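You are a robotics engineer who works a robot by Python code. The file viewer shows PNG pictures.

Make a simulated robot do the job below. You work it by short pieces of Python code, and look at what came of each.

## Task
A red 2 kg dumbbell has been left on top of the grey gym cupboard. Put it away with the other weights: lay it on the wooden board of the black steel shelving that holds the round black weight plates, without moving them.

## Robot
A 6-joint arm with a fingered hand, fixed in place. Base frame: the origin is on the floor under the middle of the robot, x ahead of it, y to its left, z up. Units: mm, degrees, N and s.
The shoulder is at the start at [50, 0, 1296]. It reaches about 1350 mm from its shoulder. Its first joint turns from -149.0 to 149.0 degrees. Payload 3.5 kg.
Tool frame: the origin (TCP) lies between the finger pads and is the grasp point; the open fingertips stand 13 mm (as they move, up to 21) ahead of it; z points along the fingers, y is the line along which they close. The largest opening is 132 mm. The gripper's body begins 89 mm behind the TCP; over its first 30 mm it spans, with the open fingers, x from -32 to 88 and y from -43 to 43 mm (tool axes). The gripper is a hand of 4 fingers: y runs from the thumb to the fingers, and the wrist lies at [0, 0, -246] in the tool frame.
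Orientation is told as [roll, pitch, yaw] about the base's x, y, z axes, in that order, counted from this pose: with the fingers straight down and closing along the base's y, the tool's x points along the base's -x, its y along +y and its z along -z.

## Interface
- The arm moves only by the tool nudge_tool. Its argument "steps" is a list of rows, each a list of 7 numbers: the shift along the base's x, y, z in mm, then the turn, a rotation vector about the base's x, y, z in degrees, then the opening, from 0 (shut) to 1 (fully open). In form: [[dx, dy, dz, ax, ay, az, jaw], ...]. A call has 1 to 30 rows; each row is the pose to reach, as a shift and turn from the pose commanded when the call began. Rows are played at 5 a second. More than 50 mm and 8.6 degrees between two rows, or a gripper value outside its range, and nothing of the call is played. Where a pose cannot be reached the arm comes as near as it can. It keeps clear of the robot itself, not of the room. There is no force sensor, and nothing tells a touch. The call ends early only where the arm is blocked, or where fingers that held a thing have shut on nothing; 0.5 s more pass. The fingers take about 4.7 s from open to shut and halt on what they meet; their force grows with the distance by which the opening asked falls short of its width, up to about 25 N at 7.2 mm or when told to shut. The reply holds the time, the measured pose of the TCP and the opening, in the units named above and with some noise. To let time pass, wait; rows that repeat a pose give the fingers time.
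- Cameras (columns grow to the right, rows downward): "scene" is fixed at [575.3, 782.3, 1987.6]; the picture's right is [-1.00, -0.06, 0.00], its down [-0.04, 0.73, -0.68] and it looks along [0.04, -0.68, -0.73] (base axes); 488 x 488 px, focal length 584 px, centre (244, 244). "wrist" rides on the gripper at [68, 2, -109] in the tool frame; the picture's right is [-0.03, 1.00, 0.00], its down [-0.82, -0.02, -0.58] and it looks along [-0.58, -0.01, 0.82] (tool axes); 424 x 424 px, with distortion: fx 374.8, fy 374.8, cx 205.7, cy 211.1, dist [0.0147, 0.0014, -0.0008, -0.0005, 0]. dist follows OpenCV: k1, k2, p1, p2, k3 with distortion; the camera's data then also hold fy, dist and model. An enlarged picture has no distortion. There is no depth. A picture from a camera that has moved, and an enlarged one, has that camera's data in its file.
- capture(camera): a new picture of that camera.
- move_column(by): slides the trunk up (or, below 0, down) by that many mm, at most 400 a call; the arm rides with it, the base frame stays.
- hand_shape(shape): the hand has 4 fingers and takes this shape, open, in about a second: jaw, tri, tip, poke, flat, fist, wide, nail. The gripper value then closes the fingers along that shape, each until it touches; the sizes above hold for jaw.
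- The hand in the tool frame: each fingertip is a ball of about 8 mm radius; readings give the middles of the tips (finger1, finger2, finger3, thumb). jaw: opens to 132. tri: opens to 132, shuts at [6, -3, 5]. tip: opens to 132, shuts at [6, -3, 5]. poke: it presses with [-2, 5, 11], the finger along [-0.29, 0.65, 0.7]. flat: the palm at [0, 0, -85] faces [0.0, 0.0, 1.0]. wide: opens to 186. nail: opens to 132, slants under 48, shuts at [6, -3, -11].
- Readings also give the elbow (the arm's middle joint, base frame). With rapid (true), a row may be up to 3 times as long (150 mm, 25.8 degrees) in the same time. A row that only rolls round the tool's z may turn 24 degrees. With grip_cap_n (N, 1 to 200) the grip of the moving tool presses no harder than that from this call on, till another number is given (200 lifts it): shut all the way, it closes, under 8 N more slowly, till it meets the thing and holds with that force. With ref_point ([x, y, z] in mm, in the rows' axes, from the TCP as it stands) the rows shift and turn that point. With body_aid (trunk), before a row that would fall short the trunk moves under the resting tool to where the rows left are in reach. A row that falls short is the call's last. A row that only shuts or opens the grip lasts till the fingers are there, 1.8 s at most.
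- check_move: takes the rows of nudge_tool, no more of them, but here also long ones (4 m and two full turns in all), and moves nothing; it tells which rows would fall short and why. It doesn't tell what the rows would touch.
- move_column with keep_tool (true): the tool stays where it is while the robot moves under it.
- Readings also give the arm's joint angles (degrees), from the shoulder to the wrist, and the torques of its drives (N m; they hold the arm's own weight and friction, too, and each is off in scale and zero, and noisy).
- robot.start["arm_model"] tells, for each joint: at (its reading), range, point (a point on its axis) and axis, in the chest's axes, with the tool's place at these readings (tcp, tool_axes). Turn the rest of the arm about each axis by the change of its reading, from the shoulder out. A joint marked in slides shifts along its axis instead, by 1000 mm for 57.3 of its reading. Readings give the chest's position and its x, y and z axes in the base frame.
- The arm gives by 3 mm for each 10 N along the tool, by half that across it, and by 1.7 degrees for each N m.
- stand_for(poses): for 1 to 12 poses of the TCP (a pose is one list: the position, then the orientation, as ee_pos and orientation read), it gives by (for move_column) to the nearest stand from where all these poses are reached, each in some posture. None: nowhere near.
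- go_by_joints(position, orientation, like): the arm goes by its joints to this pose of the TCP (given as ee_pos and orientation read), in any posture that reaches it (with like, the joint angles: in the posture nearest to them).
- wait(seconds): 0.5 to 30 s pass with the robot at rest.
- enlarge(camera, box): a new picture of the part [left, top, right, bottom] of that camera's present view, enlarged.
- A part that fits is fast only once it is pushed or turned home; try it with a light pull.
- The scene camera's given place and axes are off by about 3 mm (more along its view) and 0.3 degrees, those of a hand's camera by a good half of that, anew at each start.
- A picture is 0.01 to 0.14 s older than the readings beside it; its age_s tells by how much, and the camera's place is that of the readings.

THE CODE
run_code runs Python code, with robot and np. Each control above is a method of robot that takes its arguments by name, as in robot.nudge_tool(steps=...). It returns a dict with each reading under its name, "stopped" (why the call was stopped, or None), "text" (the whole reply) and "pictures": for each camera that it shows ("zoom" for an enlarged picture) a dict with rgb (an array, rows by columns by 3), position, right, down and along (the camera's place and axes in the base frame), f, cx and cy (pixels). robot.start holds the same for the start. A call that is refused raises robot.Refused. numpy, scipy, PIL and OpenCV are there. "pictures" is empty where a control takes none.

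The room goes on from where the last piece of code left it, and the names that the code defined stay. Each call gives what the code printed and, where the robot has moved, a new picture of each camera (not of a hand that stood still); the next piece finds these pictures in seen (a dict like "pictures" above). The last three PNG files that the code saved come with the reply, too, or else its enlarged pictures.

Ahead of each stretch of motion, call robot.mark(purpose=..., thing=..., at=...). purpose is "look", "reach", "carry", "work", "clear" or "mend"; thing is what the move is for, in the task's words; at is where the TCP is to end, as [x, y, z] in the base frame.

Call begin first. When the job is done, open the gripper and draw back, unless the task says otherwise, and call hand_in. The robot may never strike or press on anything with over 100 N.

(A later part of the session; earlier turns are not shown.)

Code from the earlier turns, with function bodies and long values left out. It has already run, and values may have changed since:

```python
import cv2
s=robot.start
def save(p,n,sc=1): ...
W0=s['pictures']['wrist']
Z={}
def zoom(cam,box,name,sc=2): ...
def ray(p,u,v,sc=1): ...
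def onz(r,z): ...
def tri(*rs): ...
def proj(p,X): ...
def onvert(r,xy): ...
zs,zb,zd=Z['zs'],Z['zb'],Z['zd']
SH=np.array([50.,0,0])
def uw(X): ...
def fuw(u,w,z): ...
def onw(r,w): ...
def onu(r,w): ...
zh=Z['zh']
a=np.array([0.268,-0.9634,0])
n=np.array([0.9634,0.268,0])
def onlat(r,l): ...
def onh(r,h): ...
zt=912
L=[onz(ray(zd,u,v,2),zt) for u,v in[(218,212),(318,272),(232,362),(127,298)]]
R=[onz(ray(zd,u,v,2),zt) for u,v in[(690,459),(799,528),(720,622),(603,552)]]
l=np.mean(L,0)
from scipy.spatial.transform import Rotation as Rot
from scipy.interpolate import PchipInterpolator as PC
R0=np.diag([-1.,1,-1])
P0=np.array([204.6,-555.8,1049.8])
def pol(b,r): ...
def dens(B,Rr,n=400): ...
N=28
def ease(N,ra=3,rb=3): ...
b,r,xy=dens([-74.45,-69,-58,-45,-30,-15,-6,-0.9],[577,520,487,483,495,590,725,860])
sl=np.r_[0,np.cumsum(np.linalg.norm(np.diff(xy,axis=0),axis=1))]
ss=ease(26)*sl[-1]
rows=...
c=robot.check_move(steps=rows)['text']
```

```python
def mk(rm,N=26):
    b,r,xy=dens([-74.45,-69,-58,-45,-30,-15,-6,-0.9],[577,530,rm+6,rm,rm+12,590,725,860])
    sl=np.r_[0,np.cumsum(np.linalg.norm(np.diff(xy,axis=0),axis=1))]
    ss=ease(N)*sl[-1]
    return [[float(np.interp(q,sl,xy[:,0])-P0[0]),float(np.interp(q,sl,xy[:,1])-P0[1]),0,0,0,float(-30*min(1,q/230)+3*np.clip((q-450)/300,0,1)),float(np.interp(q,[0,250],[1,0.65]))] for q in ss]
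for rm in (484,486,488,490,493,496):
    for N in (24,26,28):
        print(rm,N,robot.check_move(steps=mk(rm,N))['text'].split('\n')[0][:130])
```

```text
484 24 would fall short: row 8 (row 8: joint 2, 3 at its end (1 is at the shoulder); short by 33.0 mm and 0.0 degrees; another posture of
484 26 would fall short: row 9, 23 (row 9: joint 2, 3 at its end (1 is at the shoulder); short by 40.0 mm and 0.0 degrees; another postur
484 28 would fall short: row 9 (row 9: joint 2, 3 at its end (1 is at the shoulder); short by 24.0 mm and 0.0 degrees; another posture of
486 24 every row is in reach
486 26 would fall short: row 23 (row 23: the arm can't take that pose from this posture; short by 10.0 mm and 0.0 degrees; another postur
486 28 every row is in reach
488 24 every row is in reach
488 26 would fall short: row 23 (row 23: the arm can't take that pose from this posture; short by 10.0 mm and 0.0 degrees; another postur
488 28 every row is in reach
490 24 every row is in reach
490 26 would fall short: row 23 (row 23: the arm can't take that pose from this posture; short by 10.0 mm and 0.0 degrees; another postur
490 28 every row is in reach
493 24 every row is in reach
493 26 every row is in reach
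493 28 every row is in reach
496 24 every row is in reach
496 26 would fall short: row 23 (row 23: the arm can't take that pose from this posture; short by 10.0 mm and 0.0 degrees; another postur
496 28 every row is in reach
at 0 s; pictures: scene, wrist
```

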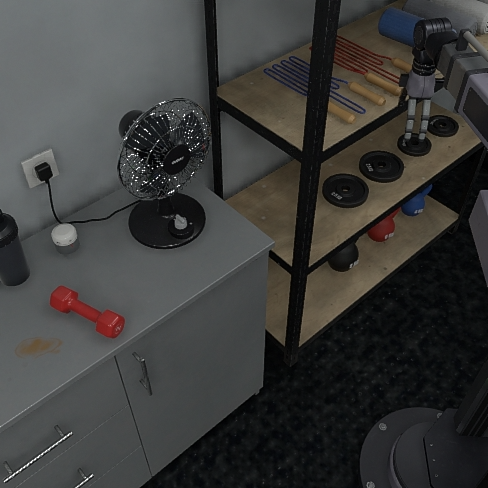

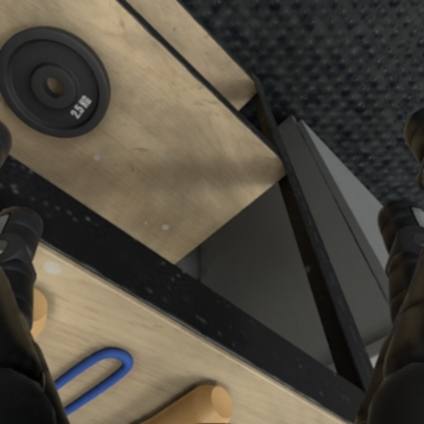

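```python
rows=mk(490,28)
robot.mark(purpose='reach',thing='red dumbbell',at=[985,-4,875])
r1=robot.nudge_tool(steps=rows);print(r1['text'])
CMD=P0+rows[-1][:3];print(CMD)
W1=robot.capture(camera='wrist')['pictures']['wrist'];save(W1,'w1.png',2.5)
```

```text
t: 3.9
ee_pos: [580.2, -179.1, 1049.3]
orientation: [-0.1, 0.0, -29.1]
width: 83.6
shape: jaw
fingertips: [[18.2, 51.2, 4.8], [-17.3, 50.8, 5.5], [-18.3, -51.0, 4.9], [17.7, -51.3, 4.9]]
joint angles: [18.5, 0.0, 2.5, 2.1, -0.2, -90.0, -79.3]
joint torques: [0.22, 0.05, 0.25, 0.05, 0.1, 0.07, -0.06]
elbow: [486.3, -148.1, 1297.5]
out of reach, approached as far as the arm can: row 17 (row 17: the arm can't take that pose from this posture; short by 24.0 mm and 0.0 degrees)
joints allow a turn about the tool's z of: [250.0, -90.0]
trunk travel left (down, up): [-961.0, 9.0]
chest position: [-1.0, -0.7, 1296.5]
chest axes: [[1.0, 0.0001, 0.0003], [-0.0001, 1.0, 0.0002], [-0.0003, -0.0002, 1.0]]
[ 909.89  -13.51 1049.8 ]
at 4 s; pictures: scene, wrist, w1.png
```

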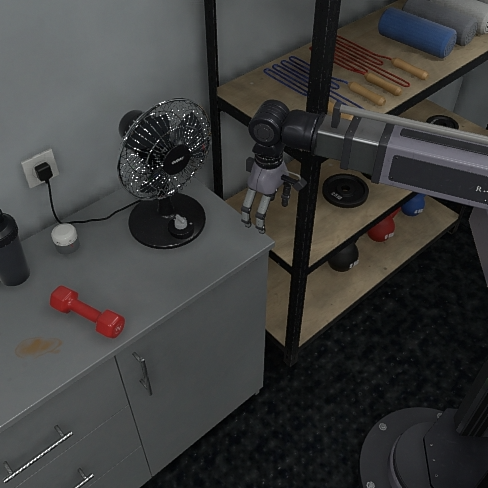

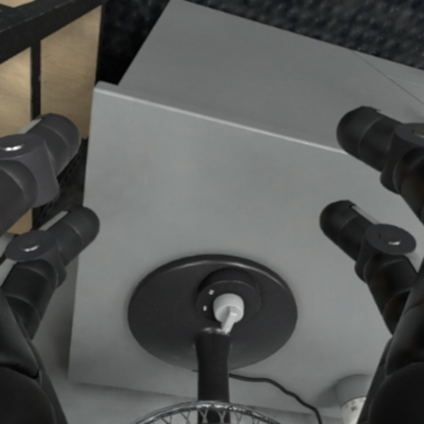

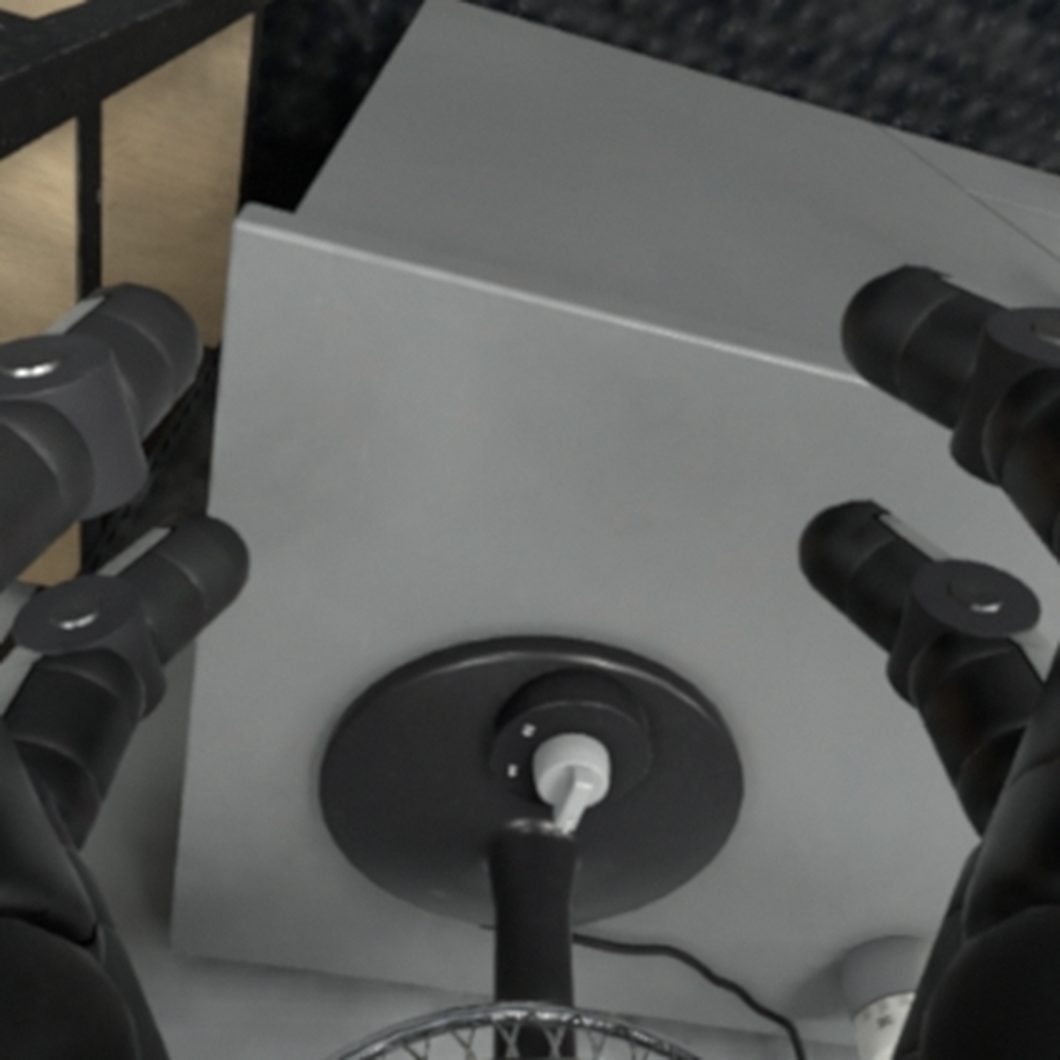

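```python
X,e=tri(ray(zs,272,682,2),ray(W1,236,222,2.5));print(X,uw(X),e)
print(robot.check_move(steps=[[0,0,0,0,0,0,0.65]])['text'])
for i in (14,15,16,17): print(i+1,P0+rows[i][:3],rows[i][5])
cur=np.array([580.6,-178.8,1049.8]);tg=np.array([910,-10,1049.8])
for N in (10,11,12,13,14,16,18,20,24):
    rw=[[*((tg-cur)*q),0,0,2*q,0.65] for q in ease(N,2,2)]
    print(N,robot.check_move(steps=rw)['text'].split('\n')[0][:130])
zoom('scene',[225,90,385,250],'zh2')
```

```text
[ 554.7  -262.87  872.97] [-171.   542.8  873. ] [0.8029244352905831, 0.8029244352905717]
every row is in reach
fingertips at the last pose, as now bent (base frame): [[590.0, -125.0, 1047.0], [621.0, -142.0, 1047.0], [572.0, -231.0, 1047.0], [540.0, -214.0, 1047.0]]
15 [ 540.31 -204.61 1049.8 ] -29.6055873710247
16 [ 570.76 -184.94 1049.8 ] -29.2430382873969
17 [ 601.23 -165.29 1049.8 ] -28.880489203769102
18 [ 631.45 -145.27 1049.8 ] -28.5179401201413
10 every row is in reach
11 every row is in reach
12 would fall short: row 12 (row 12: the arm can't take that pose from this posture; short by 13.0 mm and 0.0 degrees; no clear postu
13 would fall short: row 12, 13 (row 12: the arm can't take that pose from this posture; short by 23.0 mm and 0.0 degrees; no clear p
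14 would fall short: row 12, 13, 14 (row 12: the arm can't take that pose from this posture; short by 31.0 mm and 0.0 degrees; no cle
16 would fall short: row 12, 13, 14, 15, 16 (row 12: the arm can't take that pose from this posture; short by 27.0 mm and 0.0 degrees
18 would fall short: row 12, 13, 14, 15, 16, 17, 18 (row 12: the arm can't take that pose from this posture; short by 24.0 mm and 0.0
20 would fall short: row 11, 12, 13, 14, 15, 16, 17, 18, 19, 20 (row 11: the arm can't take that pose from this posture; short by 20.
24 would fall short: row 10, 11, 12, 13, 14, 15, 16, 17, 18, 19, 20, 21, 22, 23, 24 (row 10: the arm can't take that pose from this p
zh2 (488, 488, 3) {'position': array([ 575.3,  782.3, 1987.6]), 'right': array([-1.  , -0.06,  0.  ]), 'down': array([-0.04,  0.73, -0.68]), 'along': array([ 0.04, -0.68, -0.73]), 'f': 1782.7, 'cx': 58.0, 'cy': 469.7, 'age_s': 0.074}
at 4 s; pictures: scene, wrist, zh2.png
```

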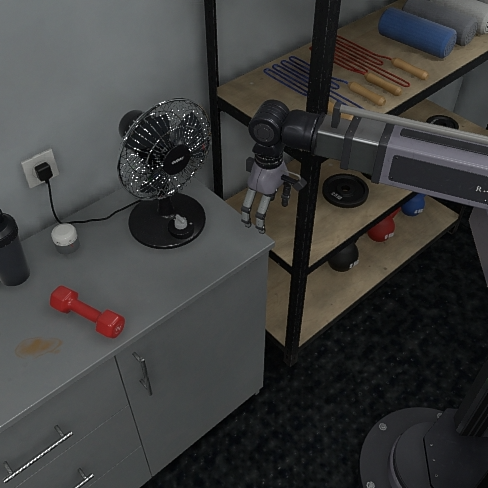

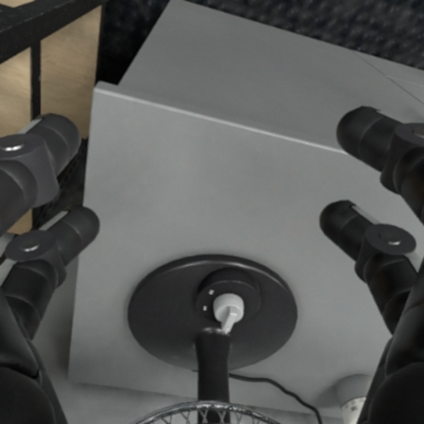

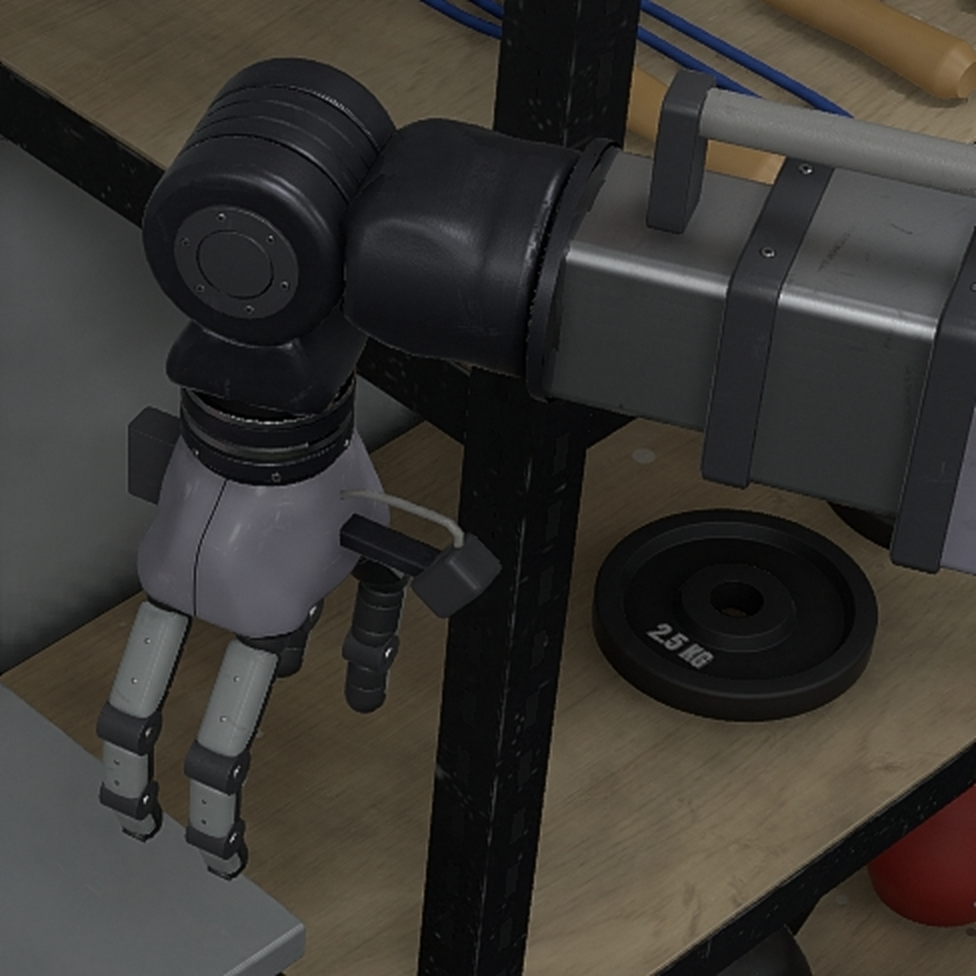

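```python
def ok(rw,**k):
    t=robot.check_move(steps=[[float(x) for x in r] for r in rw],**k)['text']
    return t.startswith('every'),t
zt=873+61
L=[onz(ray(zd,u,v,2),zt) for u,v in[(218,212),(318,272),(232,362),(127,298)]]
R=[onz(ray(zd,u,v,2),zt) for u,v in[(690,459),(799,528),(720,622),(603,552)]]
l=np.mean(L,0);r=np.mean(R,0);print(l,r,(l+r)/2)
tg=np.array([900,5,1049.8])
for dz in (-6,-5,-4,-3,-2.5,-2,-1.5,-1,-0.5,0,1):
    res=[]
    for N in (10,12,16,24):
        rw=[[*((tg-cur)*q+[0,0,dz]),0,0,2*q,0.65] for q in ease(N,2,2)]
        res.append(ok(rw)[0])
    print(dz,res)
```

```text
[1036.7   -18.69  934.  ] [915.7   43.59 934.  ] [976.2   12.45 934.  ]
-6 [False, False, False, False]
-5 [False, False, False, False]
-4 [False, False, False, False]
-3 [True, True, True, True]
-2.5 [True, True, True, True]
-2 [True, True, True, True]
-1.5 [True, True, False, False]
-1 [True, True, False, False]
-0.5 [True, True, False, False]
0 [True, False, False, False]
1 [False, False, False, False]
at 4 s; pictures: scene, wrist
```

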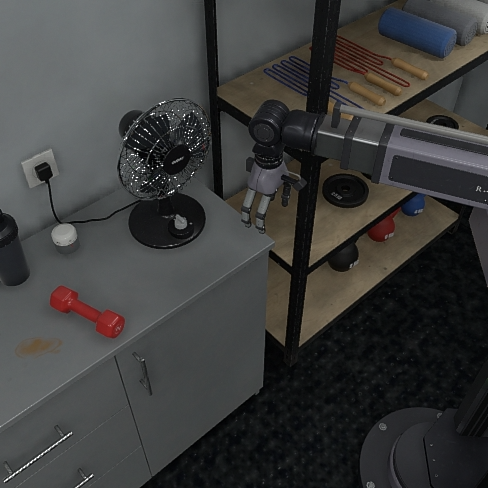

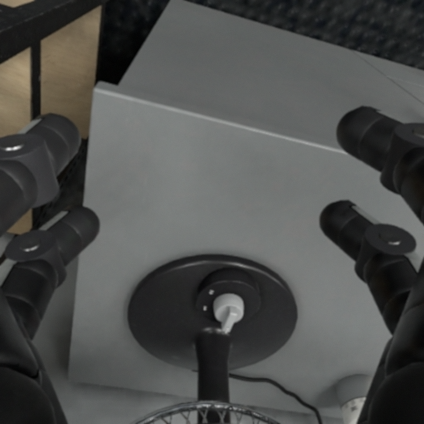

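```python
def go(rw,**k):
    r=robot.nudge_tool(steps=[[float(x) for x in q] for q in rw],**k);print(r['text']);return r
rw=[[*((tg-cur)*q+[0,0,-2.5]),0,0,2*q,0.65] for q in ease(11,2,2)]
print(ok(rw))
robot.mark(purpose='reach',thing='red dumbbell',at=[976,12,897])
r2=go(rw)
W2=robot.capture(camera='wrist')['pictures']['wrist'];save(W2,'w2.png',2.5)
```

```text
(True, 'every row is in reach\nfingertips at the last pose, as now bent (base frame): [[908.0, 60.0, 1045.0], [940.0, 43.0, 1045.0], [893.0, -48.0, 1045.0], [861.0, -31.0, 1045.0]]')
t: 6.7
ee_pos: [900.8, 6.7, 1050.1]
orientation: [-0.3, 0.1, -27.2]
width: 83.6
shape: jaw
fingertips: [[18.2, 51.2, 4.8], [-17.3, 50.8, 5.5], [-18.3, -51.0, 4.9], [17.7, -51.3, 4.9]]
joint angles: [-0.5, 0.0, 10.8, 10.5, -0.2, -90.2, -62.3]
joint torques: [0.47, 0.05, -0.06, -0.12, 0.09, 0.06, -0.05]
elbow: [800.5, 4.5, 1294.2]
joints allow a turn about the tool's z of: [230.0, -110.0]
trunk travel left (down, up): [-961.0, 9.0]
chest position: [-0.7, -0.6, 1296.5]
chest axes: [[1.0, 0.0, 0.0], [0.0, 1.0, 0.0001], [0.0, -0.0001, 1.0]]
at 7 s; pictures: scene, wrist, w2.png
```

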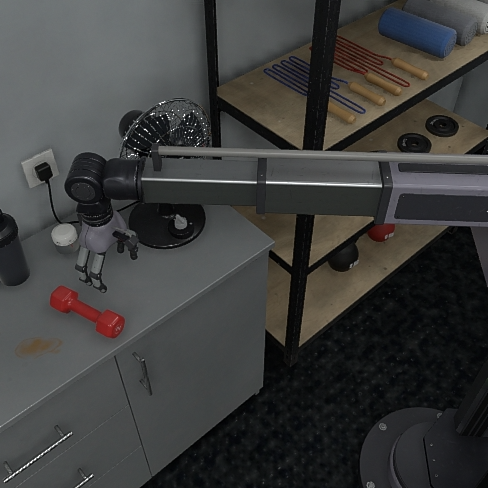

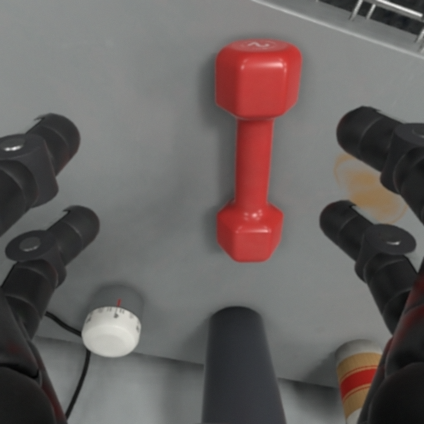

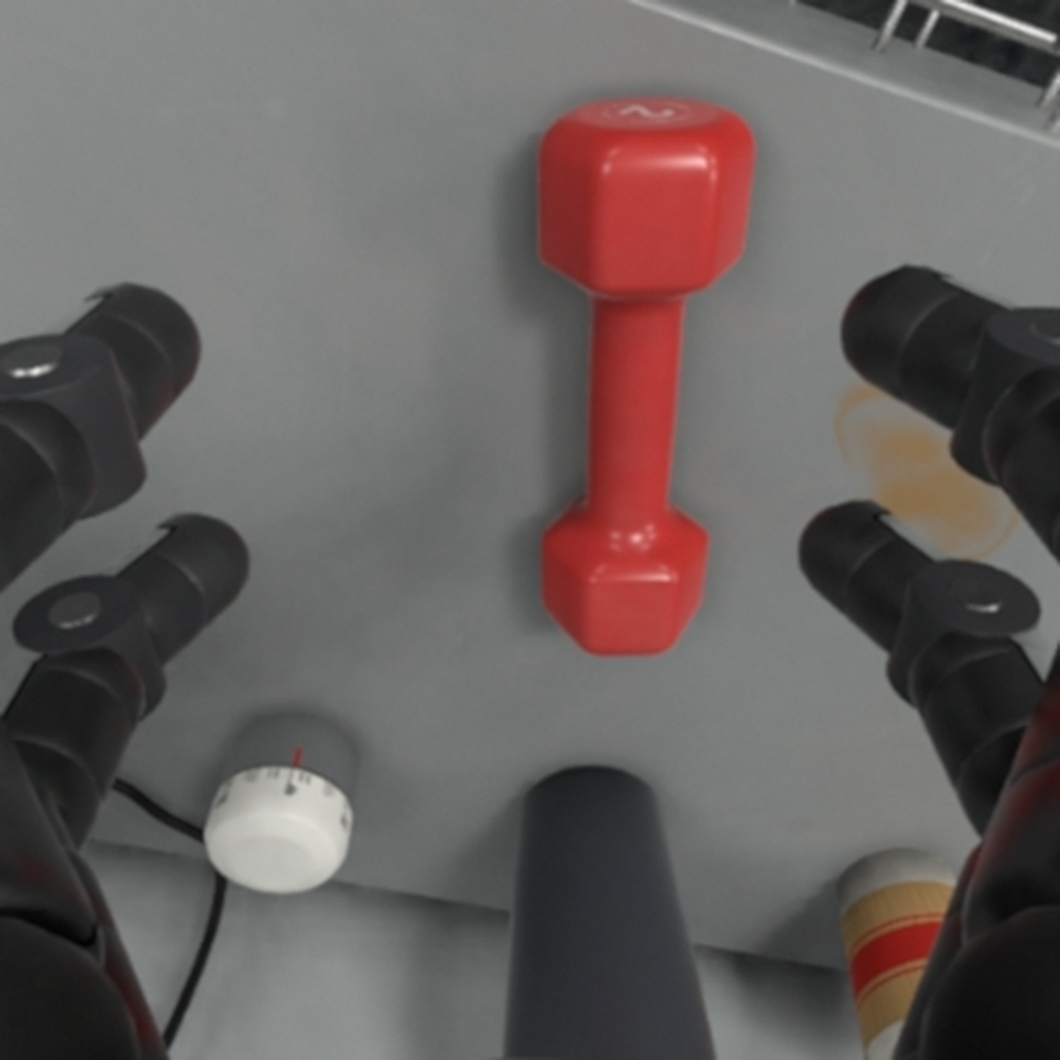

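```python
zw=zoom('wrist',[130,25,380,275],'zwd')
zd2=zoom('scene',[40,265,135,360],'zd2')
print('cap',tri(ray(zd,806,652,2),ray(W2,648,111,2.5)))
def redmask(p):
    im=np.asarray(p['rgb']).astype(float);m=((im[...,0]-im[...,1])>0.38*im[...,0])&(im[...,0]>35)&(im[...,1]-im[...,2]<15)
    n,lab,st,_=cv2.connectedComponentsWithStats(m.astype('uint8'));k=1+np.argmax(st[1:,4]);m=(lab==k).astype('uint8')
    c=max(cv2.findContours(m,cv2.RETR_EXTERNAL,cv2.CHAIN_APPROX_NONE)[0],key=len)[:,0,:]
    return c.astype(float)+0.5
def sdf(P,q):
    cx,cy,cz,yaw,Lh,Li,ap,rh,rr,cone=q
    c,s_=np.cos(np.radians(yaw)),np.sin(np.radians(yaw))
    d=P-np.array([cx,cy,cz]);x=np.abs(d[...,0]*c+d[...,1]*s_);y=np.abs(-d[...,0]*s_+d[...,1]*c);z=np.abs(d[...,2])
    hx=np.maximum(z,0.5*z+0.866*y)-ap
    rad=np.hypot(y,z)
    hx=np.maximum(hx,rad-ap*1.13)
    ax=np.maximum(x-Lh,Li-x)
    a_,b_=hx+rr,ax+rr
    head=np.hypot(np.maximum(a_,0),np.maximum(b_,0))+np.minimum(np.maximum(a_,b_),0)-rr
    han=np.maximum(rad-rh,x-Li-5)
    return np.minimum(head,han)
from scipy.optimize import least_squares
rays=[]
for p in (zd,zw):
    for u,v in redmask(p)[::4]: rays.append(ray(p,u,v))
O=np.array([r[0] for r in rays]);D=np.array([r[1] for r in rays])
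t0=((np.array([976,12,903])-O)*D).sum(1)
PP=O[:,None]+D[:,None]*(t0[:,None]+np.linspace(-110,110,441))[...,None]
fit=least_squares(lambda q:sdf(PP,q).min(1),[976,12,903,-27,97,45,30,15,6,0],loss='soft_l1',diff_step=None)
print(fit.x,np.abs(fit.fun).mean(),np.abs(fit.fun).max())
print('timer mark',tri(ray(Z['zc'],242,560,2),ray(W2,299,750,2.5)))
print('bottle',onz(ray(W2,590,766,2.5),873),onz(ray(Z['zc'],75,684,2),873))
print('edge',[uw(onz(ray(W2,u,v,2.5),873)) for u,v in[(640,3),(1055,143)]],uw(onz(ray(zd,975,728,2),873)),uw(onz(ray(zd,610,972,2),873)))
```

```text
zwd (424, 424, 3) {'position': array([ 842. ,   39.9, 1159.4]), 'right': array([ 0.48,  0.88, -0.  ]), 'down': array([ 0.72, -0.39,  0.58]), 'along': array([ 0.5 , -0.28, -0.82]), 'f': 637.1, 'cx': 128.4, 'cy': 315.0, 'age_s': 0.018}
zd2 (488, 488, 3) {'position': array([ 575.3,  782.3, 1987.6]), 'right': array([-1.  , -0.06,  0.  ]), 'down': array([-0.04,  0.73, -0.68]), 'along': array([ 0.04, -0.68, -0.73]), 'f': 3002.5, 'cx': 1047.9, 'cy': -107.9, 'age_s': 0.065}
cap (array([902.12,  44.07, 894.38]), [2.453208281127684, 2.4532082811273592])
[981.17   4.08 897.22 -27.3   85.39  50.11  25.97  13.75 -10.42   0.  ] 0.8781596253389349 3.4834449338921445
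timer mark (array([1067.16, -192.46,  892.17]), [5.3545677605049145, 5.354567760504856])
bottle [1151.24  -91.5   873.  ] [1167.94  -88.94  873.  ]
edge [array([-627.8,  552. ,  873. ]), array([-754.9,  551.9,  873. ])] [-609.7  542.2  873. ] [-703.5  542.7  873. ]
at 7 s; pictures: zwd.png, zd2.png
```

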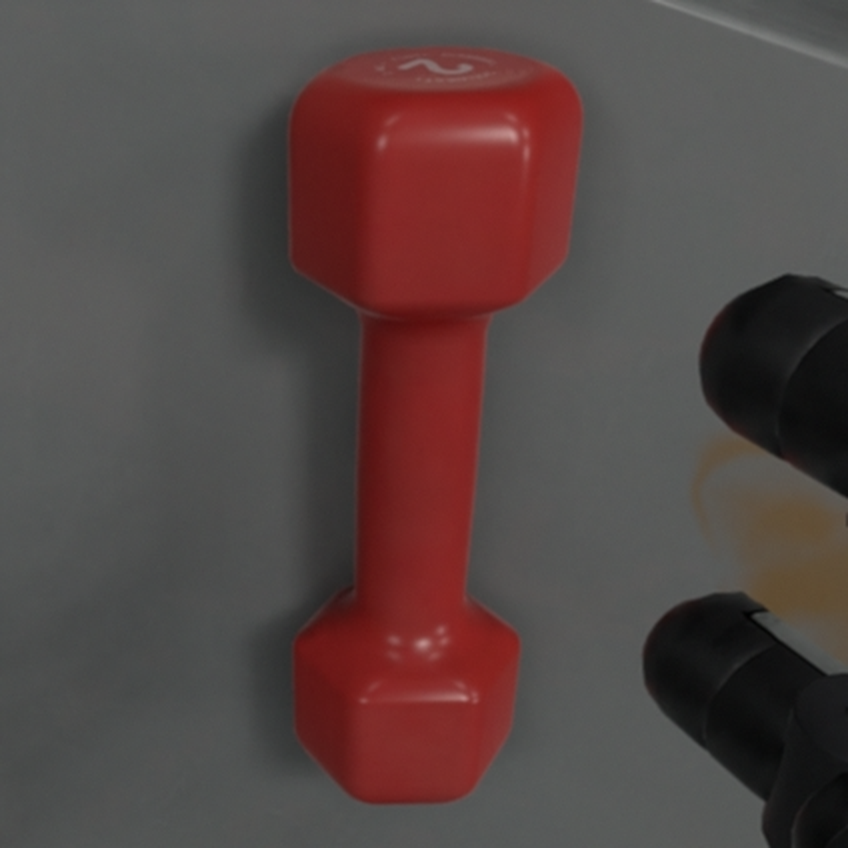

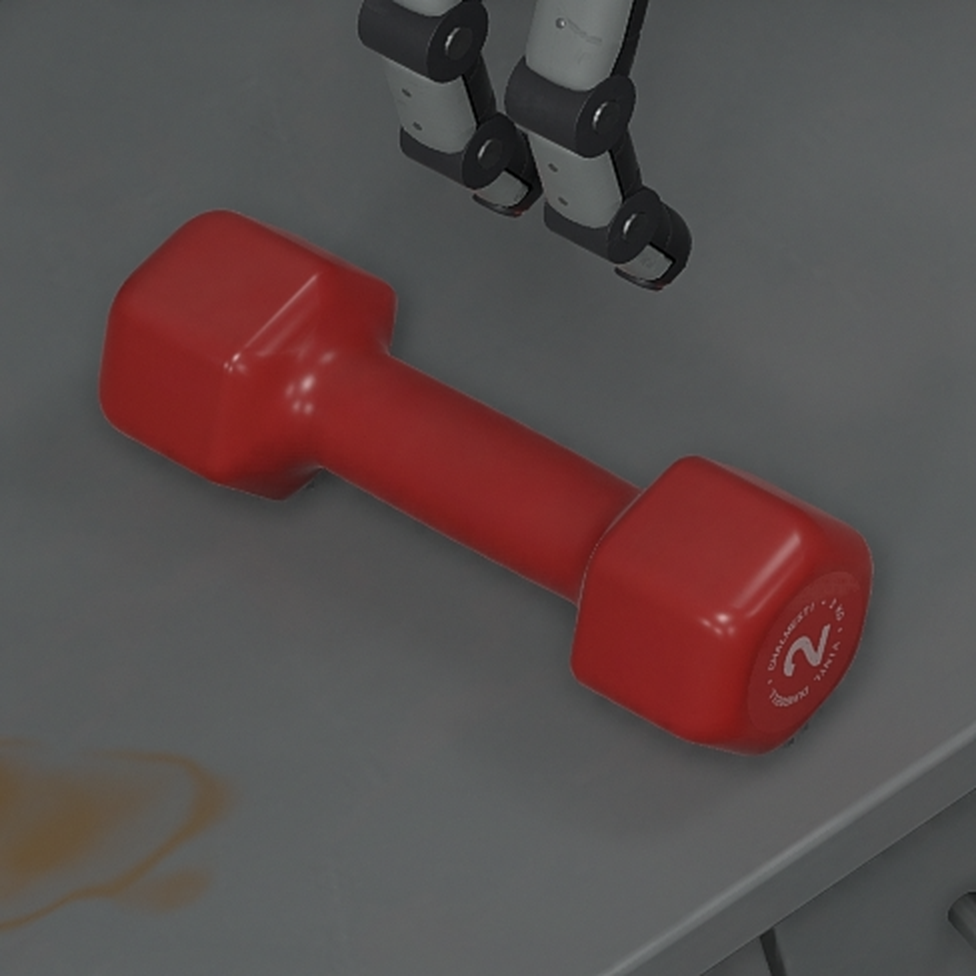

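```python
def sdf(P,q):
    cx,cy,cz,yaw,Lh,Li,ap,rh,rr,k,rc=q[:11]
    c,s_=np.cos(np.radians(yaw)),np.sin(np.radians(yaw))
    d=P-np.array([cx,cy,cz]);x=np.abs(d[...,0]*c+d[...,1]*s_);y=np.abs(-d[...,0]*s_+d[...,1]*c);z=np.abs(d[...,2])
    return sdl(x,y,z,q[4:11])
def rmax(a,b,r):
    a=a+r;b=b+r
    return np.hypot(np.maximum(a,0),np.maximum(b,0))+np.minimum(np.maximum(a,b),0)-r
def sdl(x,y,z,g):
    Lh,Li,ap,rh,rr,k,rc=g
    rad=np.hypot(y,z)
    hx=np.maximum(np.maximum(z,0.5*z+0.866*y)-ap,rad-rc)
    head=np.maximum(rmax(hx,x-Lh,rr),rmax(hx,(Li-x)-k*(rc-rad),2.))
    han=np.maximum(rad-rh+(x/45)**2*0.8,x-Li-5)
    return np.minimum(head,han)
def mkrays(p,c0,step=5):
    rs=[ray(p,u,v) for u,v in redmask(p)[::step]]
    O=np.array([r[0] for r in rs]);D=np.array([r[1] for r in rs]);t0=((np.array(c0)-O)*D).sum(1)
    return O[:,None]+D[:,None]*(t0[:,None]+np.linspace(-110,110,441))[...,None]
PS=mkrays(zd,[980,5,897]);PW=mkrays(zw,[980,5,897])
def res(q):
    return np.r_[sdf(PS+q[11:14],q).min(1),sdf(PW,q).min(1),q[11:14]*0.1]
lo=[-1e4]*4+[80,35,24,12,3,0,28]+[-20]*3;hi=[1e4]*4+[105,60,36,19,14,0.9,40]+[20]*3
fit=least_squares(res,[980,5,897,-27,93,48,29,15,8,0.4,32,0,0,0],bounds=(lo,hi),loss='soft_l1',f_scale=.5)
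print(fit.x,np.abs(fit.fun).mean(),np.abs(fit.fun).max());G=fit.x[4:11]
# check the scene camera against the robot's own pitch hub and tips
def Rof(o): return Rot.from_euler('xyz',o,degrees=True).as_matrix()@R0
for r_,p in ((s,zh),(r1,Z['zh2']),(r2,zd2),(r2,W2)):
    print([ (proj(p,np.array(r_['ee_pos'])+Rof(r_['orientation'])@t)*(2.5 if p is W2 else 2)).round(0) for t in r_['fingertips']])
```

```text
[991.59   1.7  877.77 -27.31  93.85  51.32  27.15  14.48  12.8    0.08
  30.57   8.04   2.96 -12.1 ] 0.20221269103263698 1.4912589313619384
[array([521., 939.]), array([430., 935.]), array([385., 721.]), array([469., 723.])]
[array([217., 875.]), array([136., 839.]), array([273., 678.]), array([354., 712.])]
[array([629., 283.]), array([493., 213.]), array([ 808., -118.]), array([945., -54.])]
[array([904., 322.]), array([850., 541.]), array([182., 563.]), array([116., 345.])]
at 7 s; pictures: none, as the robot has not moved
```

```python
zh3=zoom('scene',[40,140,200,300],'zh3')
zoom('scene',[30,205,110,285],'zt')
zoom('wrist',[60,260,180,380],'zwt')
caps=[robot.capture(camera='wrist') for i in range(8)]
print(caps[0].keys())
np.set_printoptions(precision=4,suppress=True)
for c in caps: print(c['pictures']['wrist']['position'],c['pictures']['wrist']['along'],c.get('ee_pos'))
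```

```text
zh3 (488, 488, 3) {'position': array([ 575.3,  782.3, 1987.6]), 'right': array([-1.  , -0.06,  0.  ]), 'down': array([-0.04,  0.73, -0.68]), 'along': array([ 0.04, -0.68, -0.73]), 'f': 1782.7, 'cx': 622.2, 'cy': 317.2, 'age_s': 0.065}
zt (488, 488, 3) {'position': array([ 575.3,  782.3, 1987.6]), 'right': array([-1.  , -0.06,  0.  ]), 'down': array([-0.04,  0.73, -0.68]), 'along': array([ 0.04, -0.68, -0.73]), 'f': 3565.5, 'cx': 1305.4, 'cy': 237.9, 'age_s': 0.065}
zwt (424, 424, 3) {'position': array([ 842. ,   39.9, 1159.4]), 'right': array([ 0.48,  0.88, -0.  ]), 'down': array([ 0.72, -0.39,  0.58]), 'along': array([ 0.5 , -0.28, -0.82]), 'f': 1327.2, 'cx': 514.4, 'cy': -172.9, 'age_s': 0.018}
dict_keys(['stopped', 'text', 'taken', 'pictures'])
[ 842.    39.9 1159.4] [ 0.5035 -0.2798 -0.8174] None
[ 842.    39.9 1159.4] [ 0.5035 -0.2798 -0.8174] None
[ 842.    39.9 1159.4] [ 0.5035 -0.2798 -0.8174] None
[ 842.    39.9 1159.4] [ 0.5035 -0.2798 -0.8174] None
[ 842.    39.9 1159.4] [ 0.5035 -0.2798 -0.8174] None
[ 842.    39.9 1159.4] [ 0.5035 -0.2798 -0.8174] None
[ 842.    39.9 1159.4] [ 0.5035 -0.2798 -0.8174] None
[ 842.    39.9 1159.4] [ 0.5035 -0.2798 -0.8174] None
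at 7 s; pictures: zh3.png, zt.png, zwt.png
```

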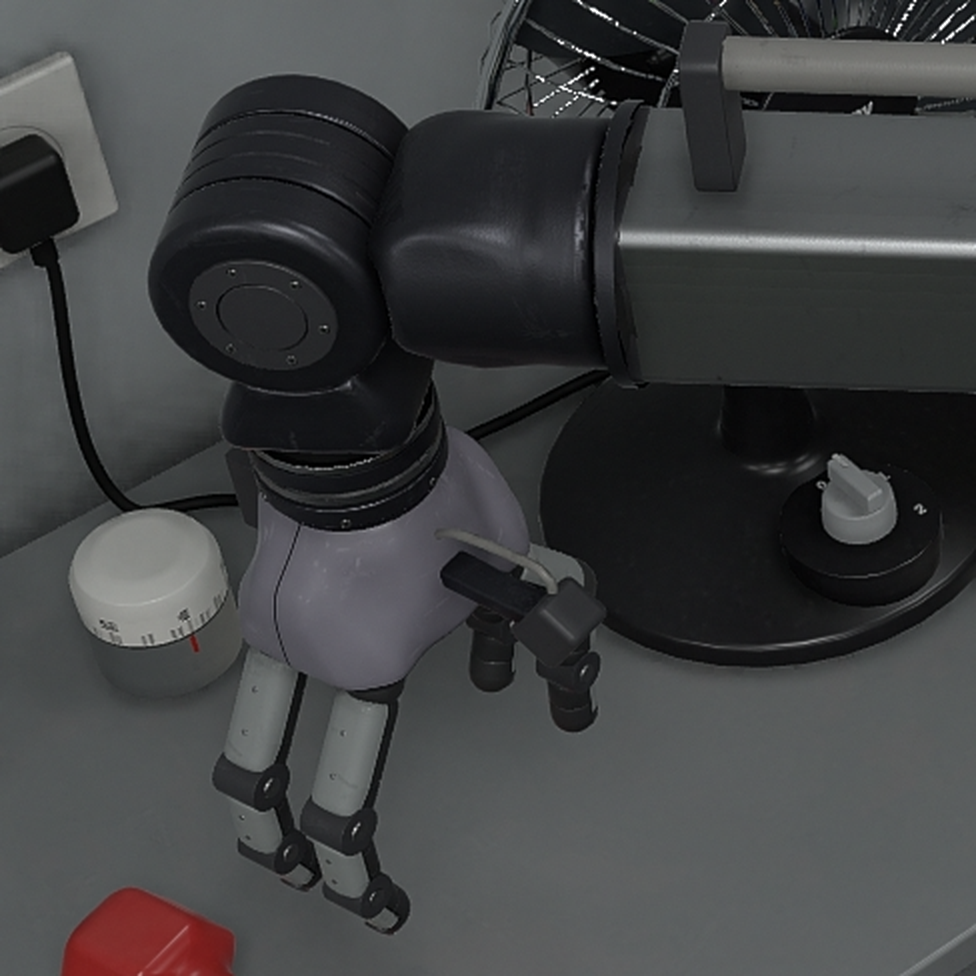

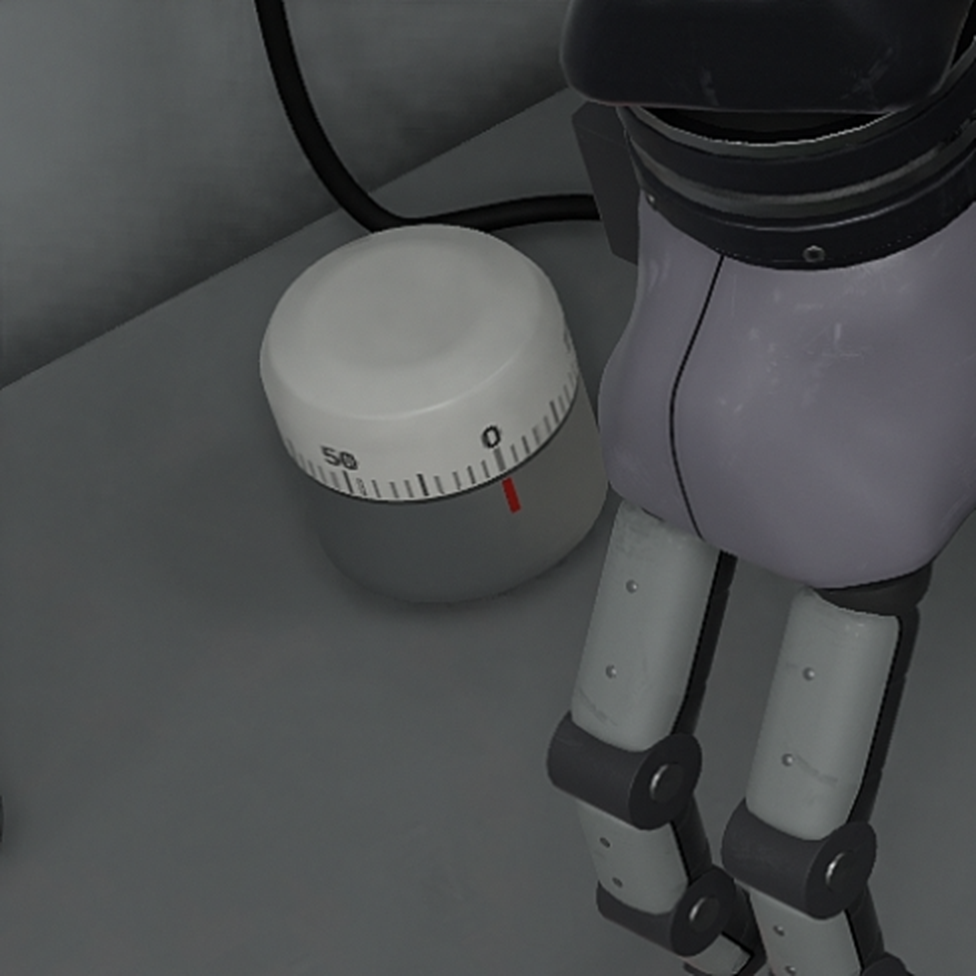

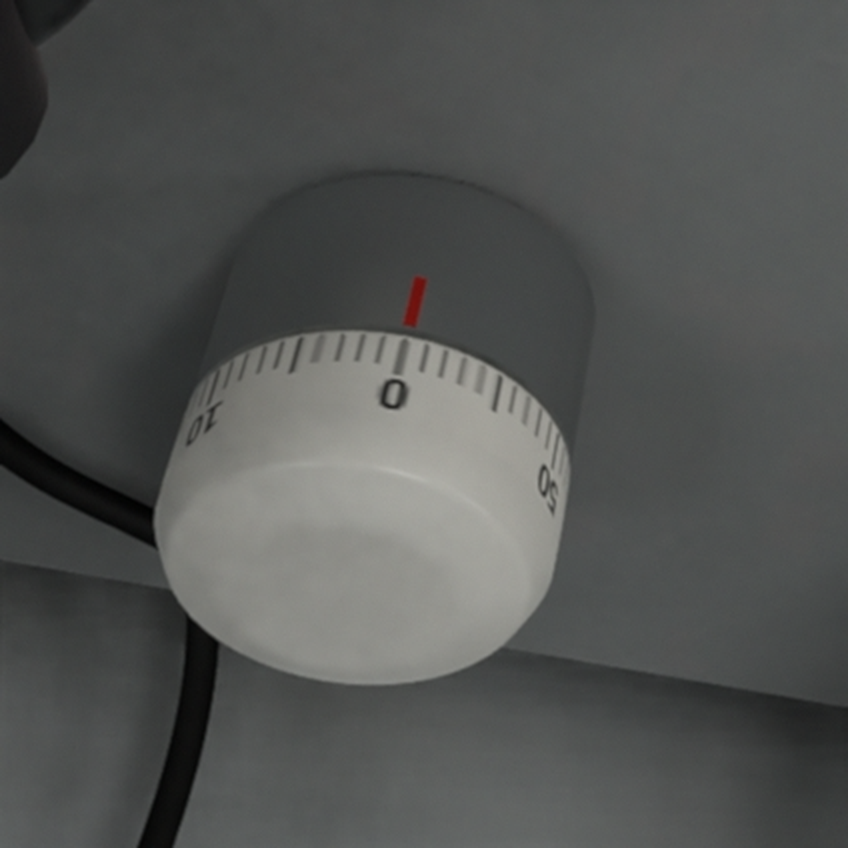

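```python
np.set_printoptions(precision=2,suppress=True)
zt_,zwt,zh2=Z['zt'],Z['zwt'],Z['zh2']
RD=[s,r1,r2]
def adj(p,k,x):
    p=dict(p)
    if k=='S': dR=Rot.from_rotvec(x[3:6],degrees=True).as_matrix();dp=x[:3]
    else:
        Rt=Rof(RD[k]['orientation']);e=x[12+6*k:18+6*k] if 18+6*k<=NP else np.zeros(6)
        dR=Rot.from_rotvec(Rt@x[9:12]+e[3:],degrees=True).as_matrix();dp=Rt@x[6:9]+e[:3]
    p['position']=p['position']+dp
    for a_ in('right','down','along'):p[a_]=dR@p[a_]
    return p
F={'spot1':[(zs,'S',204,536,2),(W0,0,413,568,2.5)],
'spot2':[(zs,'S',228,490,2),(W0,0,364,557,2.5)],
'label':[(zs,'S',650,402,2),(W0,0,203,267,2.5)],
'upspot':[(zh,'S',308,718,2),(W0,0,131,670,2.5)],
'hend':[(zh,'S',93,797,2),(W0,0,553,1005,2.5)],
'door':[(zb,'S',300,811,2),(Z['zw1'],0,252,143,2)],
'corner':[(zs,'S',272,682,2),(W1,1,236,222,2.5)],
'tmark':[(zt_,'S',516,512,2),(zwt,2,420,278,2)],
't0':[(zt_,'S',491,437,2),(zwt,2,394,394,2)],
't50':[(zt_,'S',339,459,2),(zwt,2,548,489,2)],
'cap':[(zd,'S',806,652,2),(zw,2,437,68,2)],
'fan2':[(zh3,'S',920,509,2),(W1,1,529,731,2.5)],
'pin':[(zd2,'S',633,229,2),(W2,2,1058,325,2.5)],
'pin2':[(zd2,'S',489,152,2),(W2,2,980,594,2.5)],
}
HUB=[(zh,516,232,0),(zh2,235,263,1),(zh3,263,316,2)]
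def bundle():
    global NP
    NP=12+6*len(RD)
    def rs(x):
        out=[x[:3]/3.5,x[3:6]/.3,x[6:9]/1.8,x[9:12]/.18]
        for k in range(len(RD)): out+= [x[12+6*k:15+6*k]/.6,x[15+6*k:18+6*k]/.1]
        for n_,ob in F.items():
            R_=[ray(adj(p,k,x),u,v,sc) for p,k,u,v,sc in ob];X,_=tri(*R_)
            for o,d in R_: out.append(np.cross(X-o,d)/(0.3+0.0006*np.linalg.norm(X-o)))
        for p,u,v,k in HUB:
            j=np.radians(RD[k]['joint angles'][0]);e=x[12+6*k:15+6*k]
            X=np.array(RD[k]['ee_pos'])+Rof(RD[k]['orientation'])@[0,0,-246.3]+x[NP]*np.array([np.sin(j),np.cos(j),0])
            o,d=ray(adj(p,'S',x),u,v,2);out.append(np.cross(X-o,d)/1.0)
        return np.concatenate(out)
    x0=np.zeros(NP+1);x0[-1]=35
    f=least_squares(rs,x0,loss='soft_l1');x=f.x
    print(x[:12],x[-1],f.cost);print(x[12:NP].reshape(-1,6))
    for n_,ob in F.items():
        X,e=tri(*[ray(adj(p,k,x),u,v,sc) for p,k,u,v,sc in ob]);print(n_,X,uw(X),np.round(e,1))
    return x
XB=bundle()
PS=mkrays(adj(zd,'S',XB),[980,5,897]);PW=mkrays(adj(zw,2,XB),[980,5,897])
fit=least_squares(lambda q:np.r_[sdf(PS,q).min(1),sdf(PW,q).min(1)],[980,5,897,-27,93,48,29,15,8,0.4,32],bounds=(lo[:11],hi[:11]),loss='soft_l1',f_scale=.5)
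print(fit.x,np.abs(fit.fun).mean(),np.abs(fit.fun).max());G=fit.x[4:11]
```

```text
[-1.07  1.28 -0.18  0.35 -0.13  0.17  0.31 -0.54  0.23  0.07  0.11 -0.07] 36.49008806165671 2.6265468024991807
[[-0.03  0.06 -0.08  0.    0.03  0.03]
 [ 0.04  0.02 -0.02  0.   -0.    0.01]
 [-0.1  -0.13  0.08 -0.02  0.01 -0.01]]
spot1 [ 595.17 -646.67  561.72] [ 71.8 842.8 561.7] [0.1 0.1]
spot2 [ 582.88 -684.64  561.88] [107.3 860.9 561.9] [0.2 0.2]
label [ 340.31 -756.7   575.88] [329.8 740.4 575.9] [0.3 0.3]
upspot [ 257.78 -629.42 1030.48] [ 298.1  592.  1030.5] [0.1 0.1]
hend [ 356.12 -550.42 1042.87] [ 172.7  605.7 1042.9] [0.2 0.2]
door [ 572.31 -273.68   69.71] [-175.8  562.8   69.7] [0.1 0.1]
corner [ 557.99 -275.72  843.2 ] [-164.2  554.2  843.2] [0.1 0.1]
tmark [1080.35 -204.36  868.77] [-584.1  873.1  868.8] [0.1 0.1]
t0 [1080.21 -203.68  892.56] [-584.4  872.5  892.6] [0.2 0.2]
t50 [1110.47 -196.03  892.28] [-611.3  888.5  892.3] [0.1 0.1]
cap [907.66  43.59 875.86] [-637.3  575.6  875.9] [0.2 0.2]
fan2 [ 781.69 -292.28  883.4 ] [-310.7  724.1  883.4] [0.1 0.1]
pin [ 905.58   71.33 1062.08] [-655.4  554.6 1062.1] [0.1 0.1]
pin2 [ 937.88   55.05 1063.8 ] [-666.8  588.9 1063.8] [0. 0.]
[990.99   1.02 875.82 -27.19  94.23  51.52  27.32  14.58  12.4    0.04
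  30.74] 0.2195930097722453 1.519940316823761
at 7 s; pictures: none, as the robot has not moved
```

```python
d=np.array([991.2-900.6,1.3-6.3,0])
rw=[[*(d*q),0,0,-0.1*q,0.65-0.13*q] for q in ease(4,1,1)]
print(ok(rw))
robot.mark(purpose='reach',thing='red dumbbell',at=[991,1,870])
r3=go(rw);RD.append(r3)
zw3=zoom('wrist',[100,0,320,220],'zw3')
zw3t=zoom('wrist',[0,200,150,350],'zw3t')
```

```text
(True, 'every row is in reach\nfingertips at the last pose, as now bent (base frame): [[998.0, 55.0, 1045.0], [1030.0, 38.0, 1045.0], [984.0, -53.0, 1045.0], [952.0, -36.0, 1045.0]]')
t: 7.8
ee_pos: [990.2, -0.2, 1048.2]
orientation: [-0.3, 0.2, -27.2]
width: 69.0
shape: jaw
fingertips: [[18.6, 42.4, 3.9], [-18.3, 42.4, 5.2], [-17.9, -42.3, 5.3], [17.8, -42.6, 4.7]]
joint angles: [0.0, 0.0, 13.4, 13.0, -0.1, -90.3, -62.8]
joint torques: [0.32, 0.05, -0.19, -0.25, 0.01, 0.05, -0.04]
elbow: [894.1, -1.4, 1295.2]
joints allow a turn about the tool's z of: [230.0, -110.0]
trunk travel left (down, up): [-961.0, 9.0]
chest position: [-0.7, -0.5, 1296.5]
chest axes: [[1.0, 0.0, 0.0], [0.0, 1.0, 0.0], [0.0, 0.0, 1.0]]
zw3 (424, 424, 3) {'position': array([ 931.1,   32.1, 1158.9]), 'right': array([ 0.48,  0.88, -0.  ]), 'down': array([ 0.72, -0.39,  0.58]), 'along': array([ 0.5 , -0.28, -0.82]), 'f': 723.2, 'cx': 203.5, 'cy': 405.7, 'age_s': 0.041}
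zw3t (424, 424, 3) {'position': array([ 931.1,   32.1, 1158.9]), 'right': array([ 0.48,  0.88, -0.  ]), 'down': array([ 0.72, -0.39,  0.58]), 'along': array([ 0.5 , -0.28, -0.82]), 'f': 1060.8, 'cx': 580.1, 'cy': 31.3, 'age_s': 0.041}
at 8 s; pictures: scene, wrist, zw3.png, zw3t.png
```

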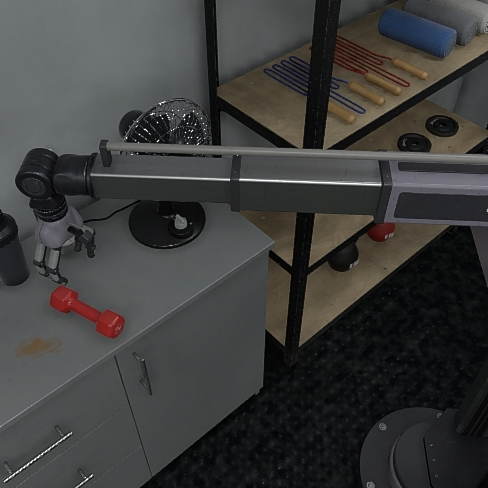

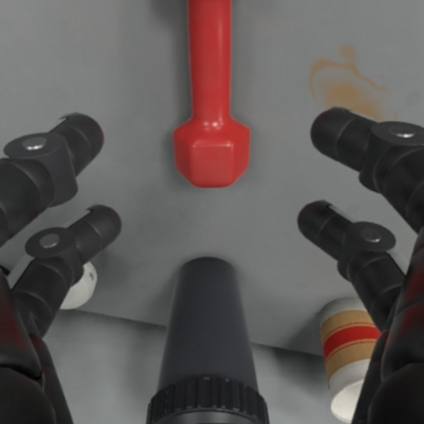

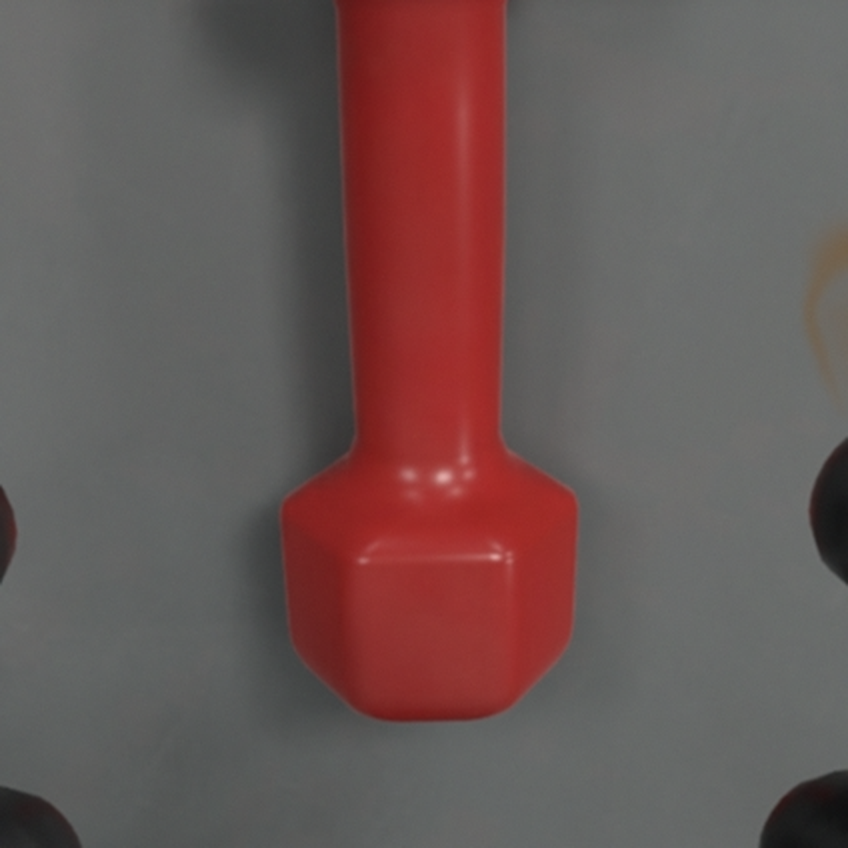

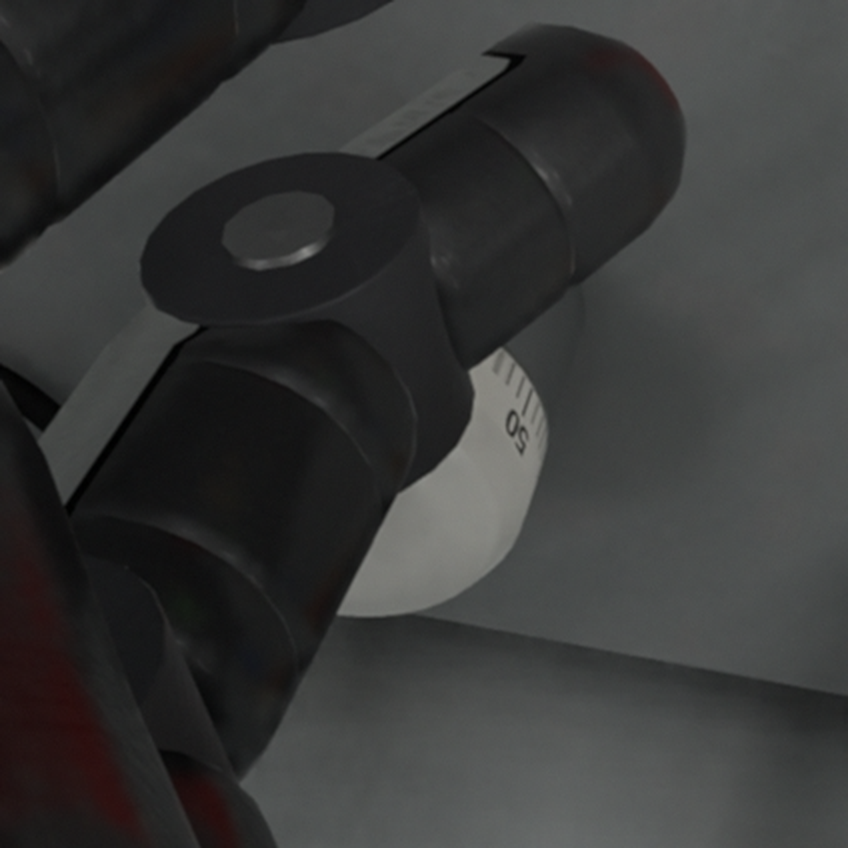

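```python
F['t50'].append((zw3t,3,517,432,2))
XB=bundle()
def mkrays(p,c0,step=5,keep=None):
    c=redmask(p);h=p['rgb'].shape[0]
    c=c[(c.min(1)>4)&(c.max(1)<h-4)]
    if keep is not None: c=c[keep(c)]
    rs=[ray(p,u,v) for u,v in c[::step]]
    O=np.array([r[0] for r in rs]);D=np.array([r[1] for r in rs]);t0=((np.array(c0)-O)*D).sum(1)
    return O[:,None]+D[:,None]*(t0[:,None]+np.linspace(-110,110,441))[...,None]
c0=[991,1,876]
PS=mkrays(adj(zd,'S',XB),c0);PW=mkrays(adj(zw,2,XB),c0);PW3=mkrays(adj(zw3,3,XB),c0)
for sets in ([PS,PW,PW3],[PW,PW3]):
    fit=least_squares(lambda q:np.concatenate([sdf(P,q).min(1) for P in sets]),[*c0,-27,*G],bounds=(lo[:11],hi[:11]),loss='soft_l1',f_scale=.5)
    print(fit.x,np.abs(fit.fun).mean(),np.abs(fit.fun).max())
```

```text
[-0.67  1.02 -0.5   0.35 -0.11  0.16  0.36 -0.41  0.08  0.07  0.1  -0.09] 36.53716768403487 2.8084803293655964
[[-0.04  0.06 -0.08  0.    0.03  0.03]
 [ 0.01  0.03 -0.03  0.01  0.    0.  ]
 [-0.2  -0.17  0.06 -0.03  0.03 -0.03]
 [ 0.13  0.05  0.04  0.   -0.02  0.02]]
spot1 [ 594.95 -646.26  562.24] [ 71.6 842.3 562.2] [0.1 0.1]
spot2 [ 582.66 -684.22  562.41] [107.2 860.5 562.4] [0.2 0.2]
label [ 340.22 -756.28  576.42] [329.6 740.  576.4] [0.2 0.2]
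upspot [ 257.78 -629.25 1030.62] [ 298.   591.9 1030.6] [0.1 0.1]
hend [ 356.12 -550.21 1043.03] [ 172.6  605.5 1043. ] [0.2 0.2]
door [ 572.02 -273.44   70.57] [-175.8  562.5   70.6] [0.1 0.1]
corner [ 557.96 -275.41  843.67] [-164.4  553.9  843.7] [0. 0.]
tmark [1079.75 -203.71  869.56] [-584.1  872.2  869.6] [0.1 0.1]
t0 [1079.64 -203.07  893.27] [-584.5  871.7  893.3] [0.2 0.2]
t50 [1109.79 -195.44  892.96] [-611.2  887.6  893. ] [0.2 0.1 0.1]
cap [907.47  43.67 876.19] [-637.2  575.4  876.2] [0.3 0.3]
fan2 [ 781.48 -291.89  883.85] [-310.8  723.6  883.9] [0.1 0.1]
pin [ 905.42   71.4  1062.29] [-655.4  554.4 1062.3] [0.1 0.1]
pin2 [ 937.68   55.14 1064.02] [-666.7  588.7 1064. ] [0. 0.]
[990.63   1.31 876.4  -27.18  93.96  51.42  27.29  14.61  12.09   0.07
  30.67] 0.22214851865212498 1.573776849595289
[991.14   1.16 875.41 -27.26  94.05  51.26  27.16  14.67  11.88   0.08
  30.86] 0.18795130361645593 1.564725774209148
at 8 s; pictures: none, as the robot has not moved
```

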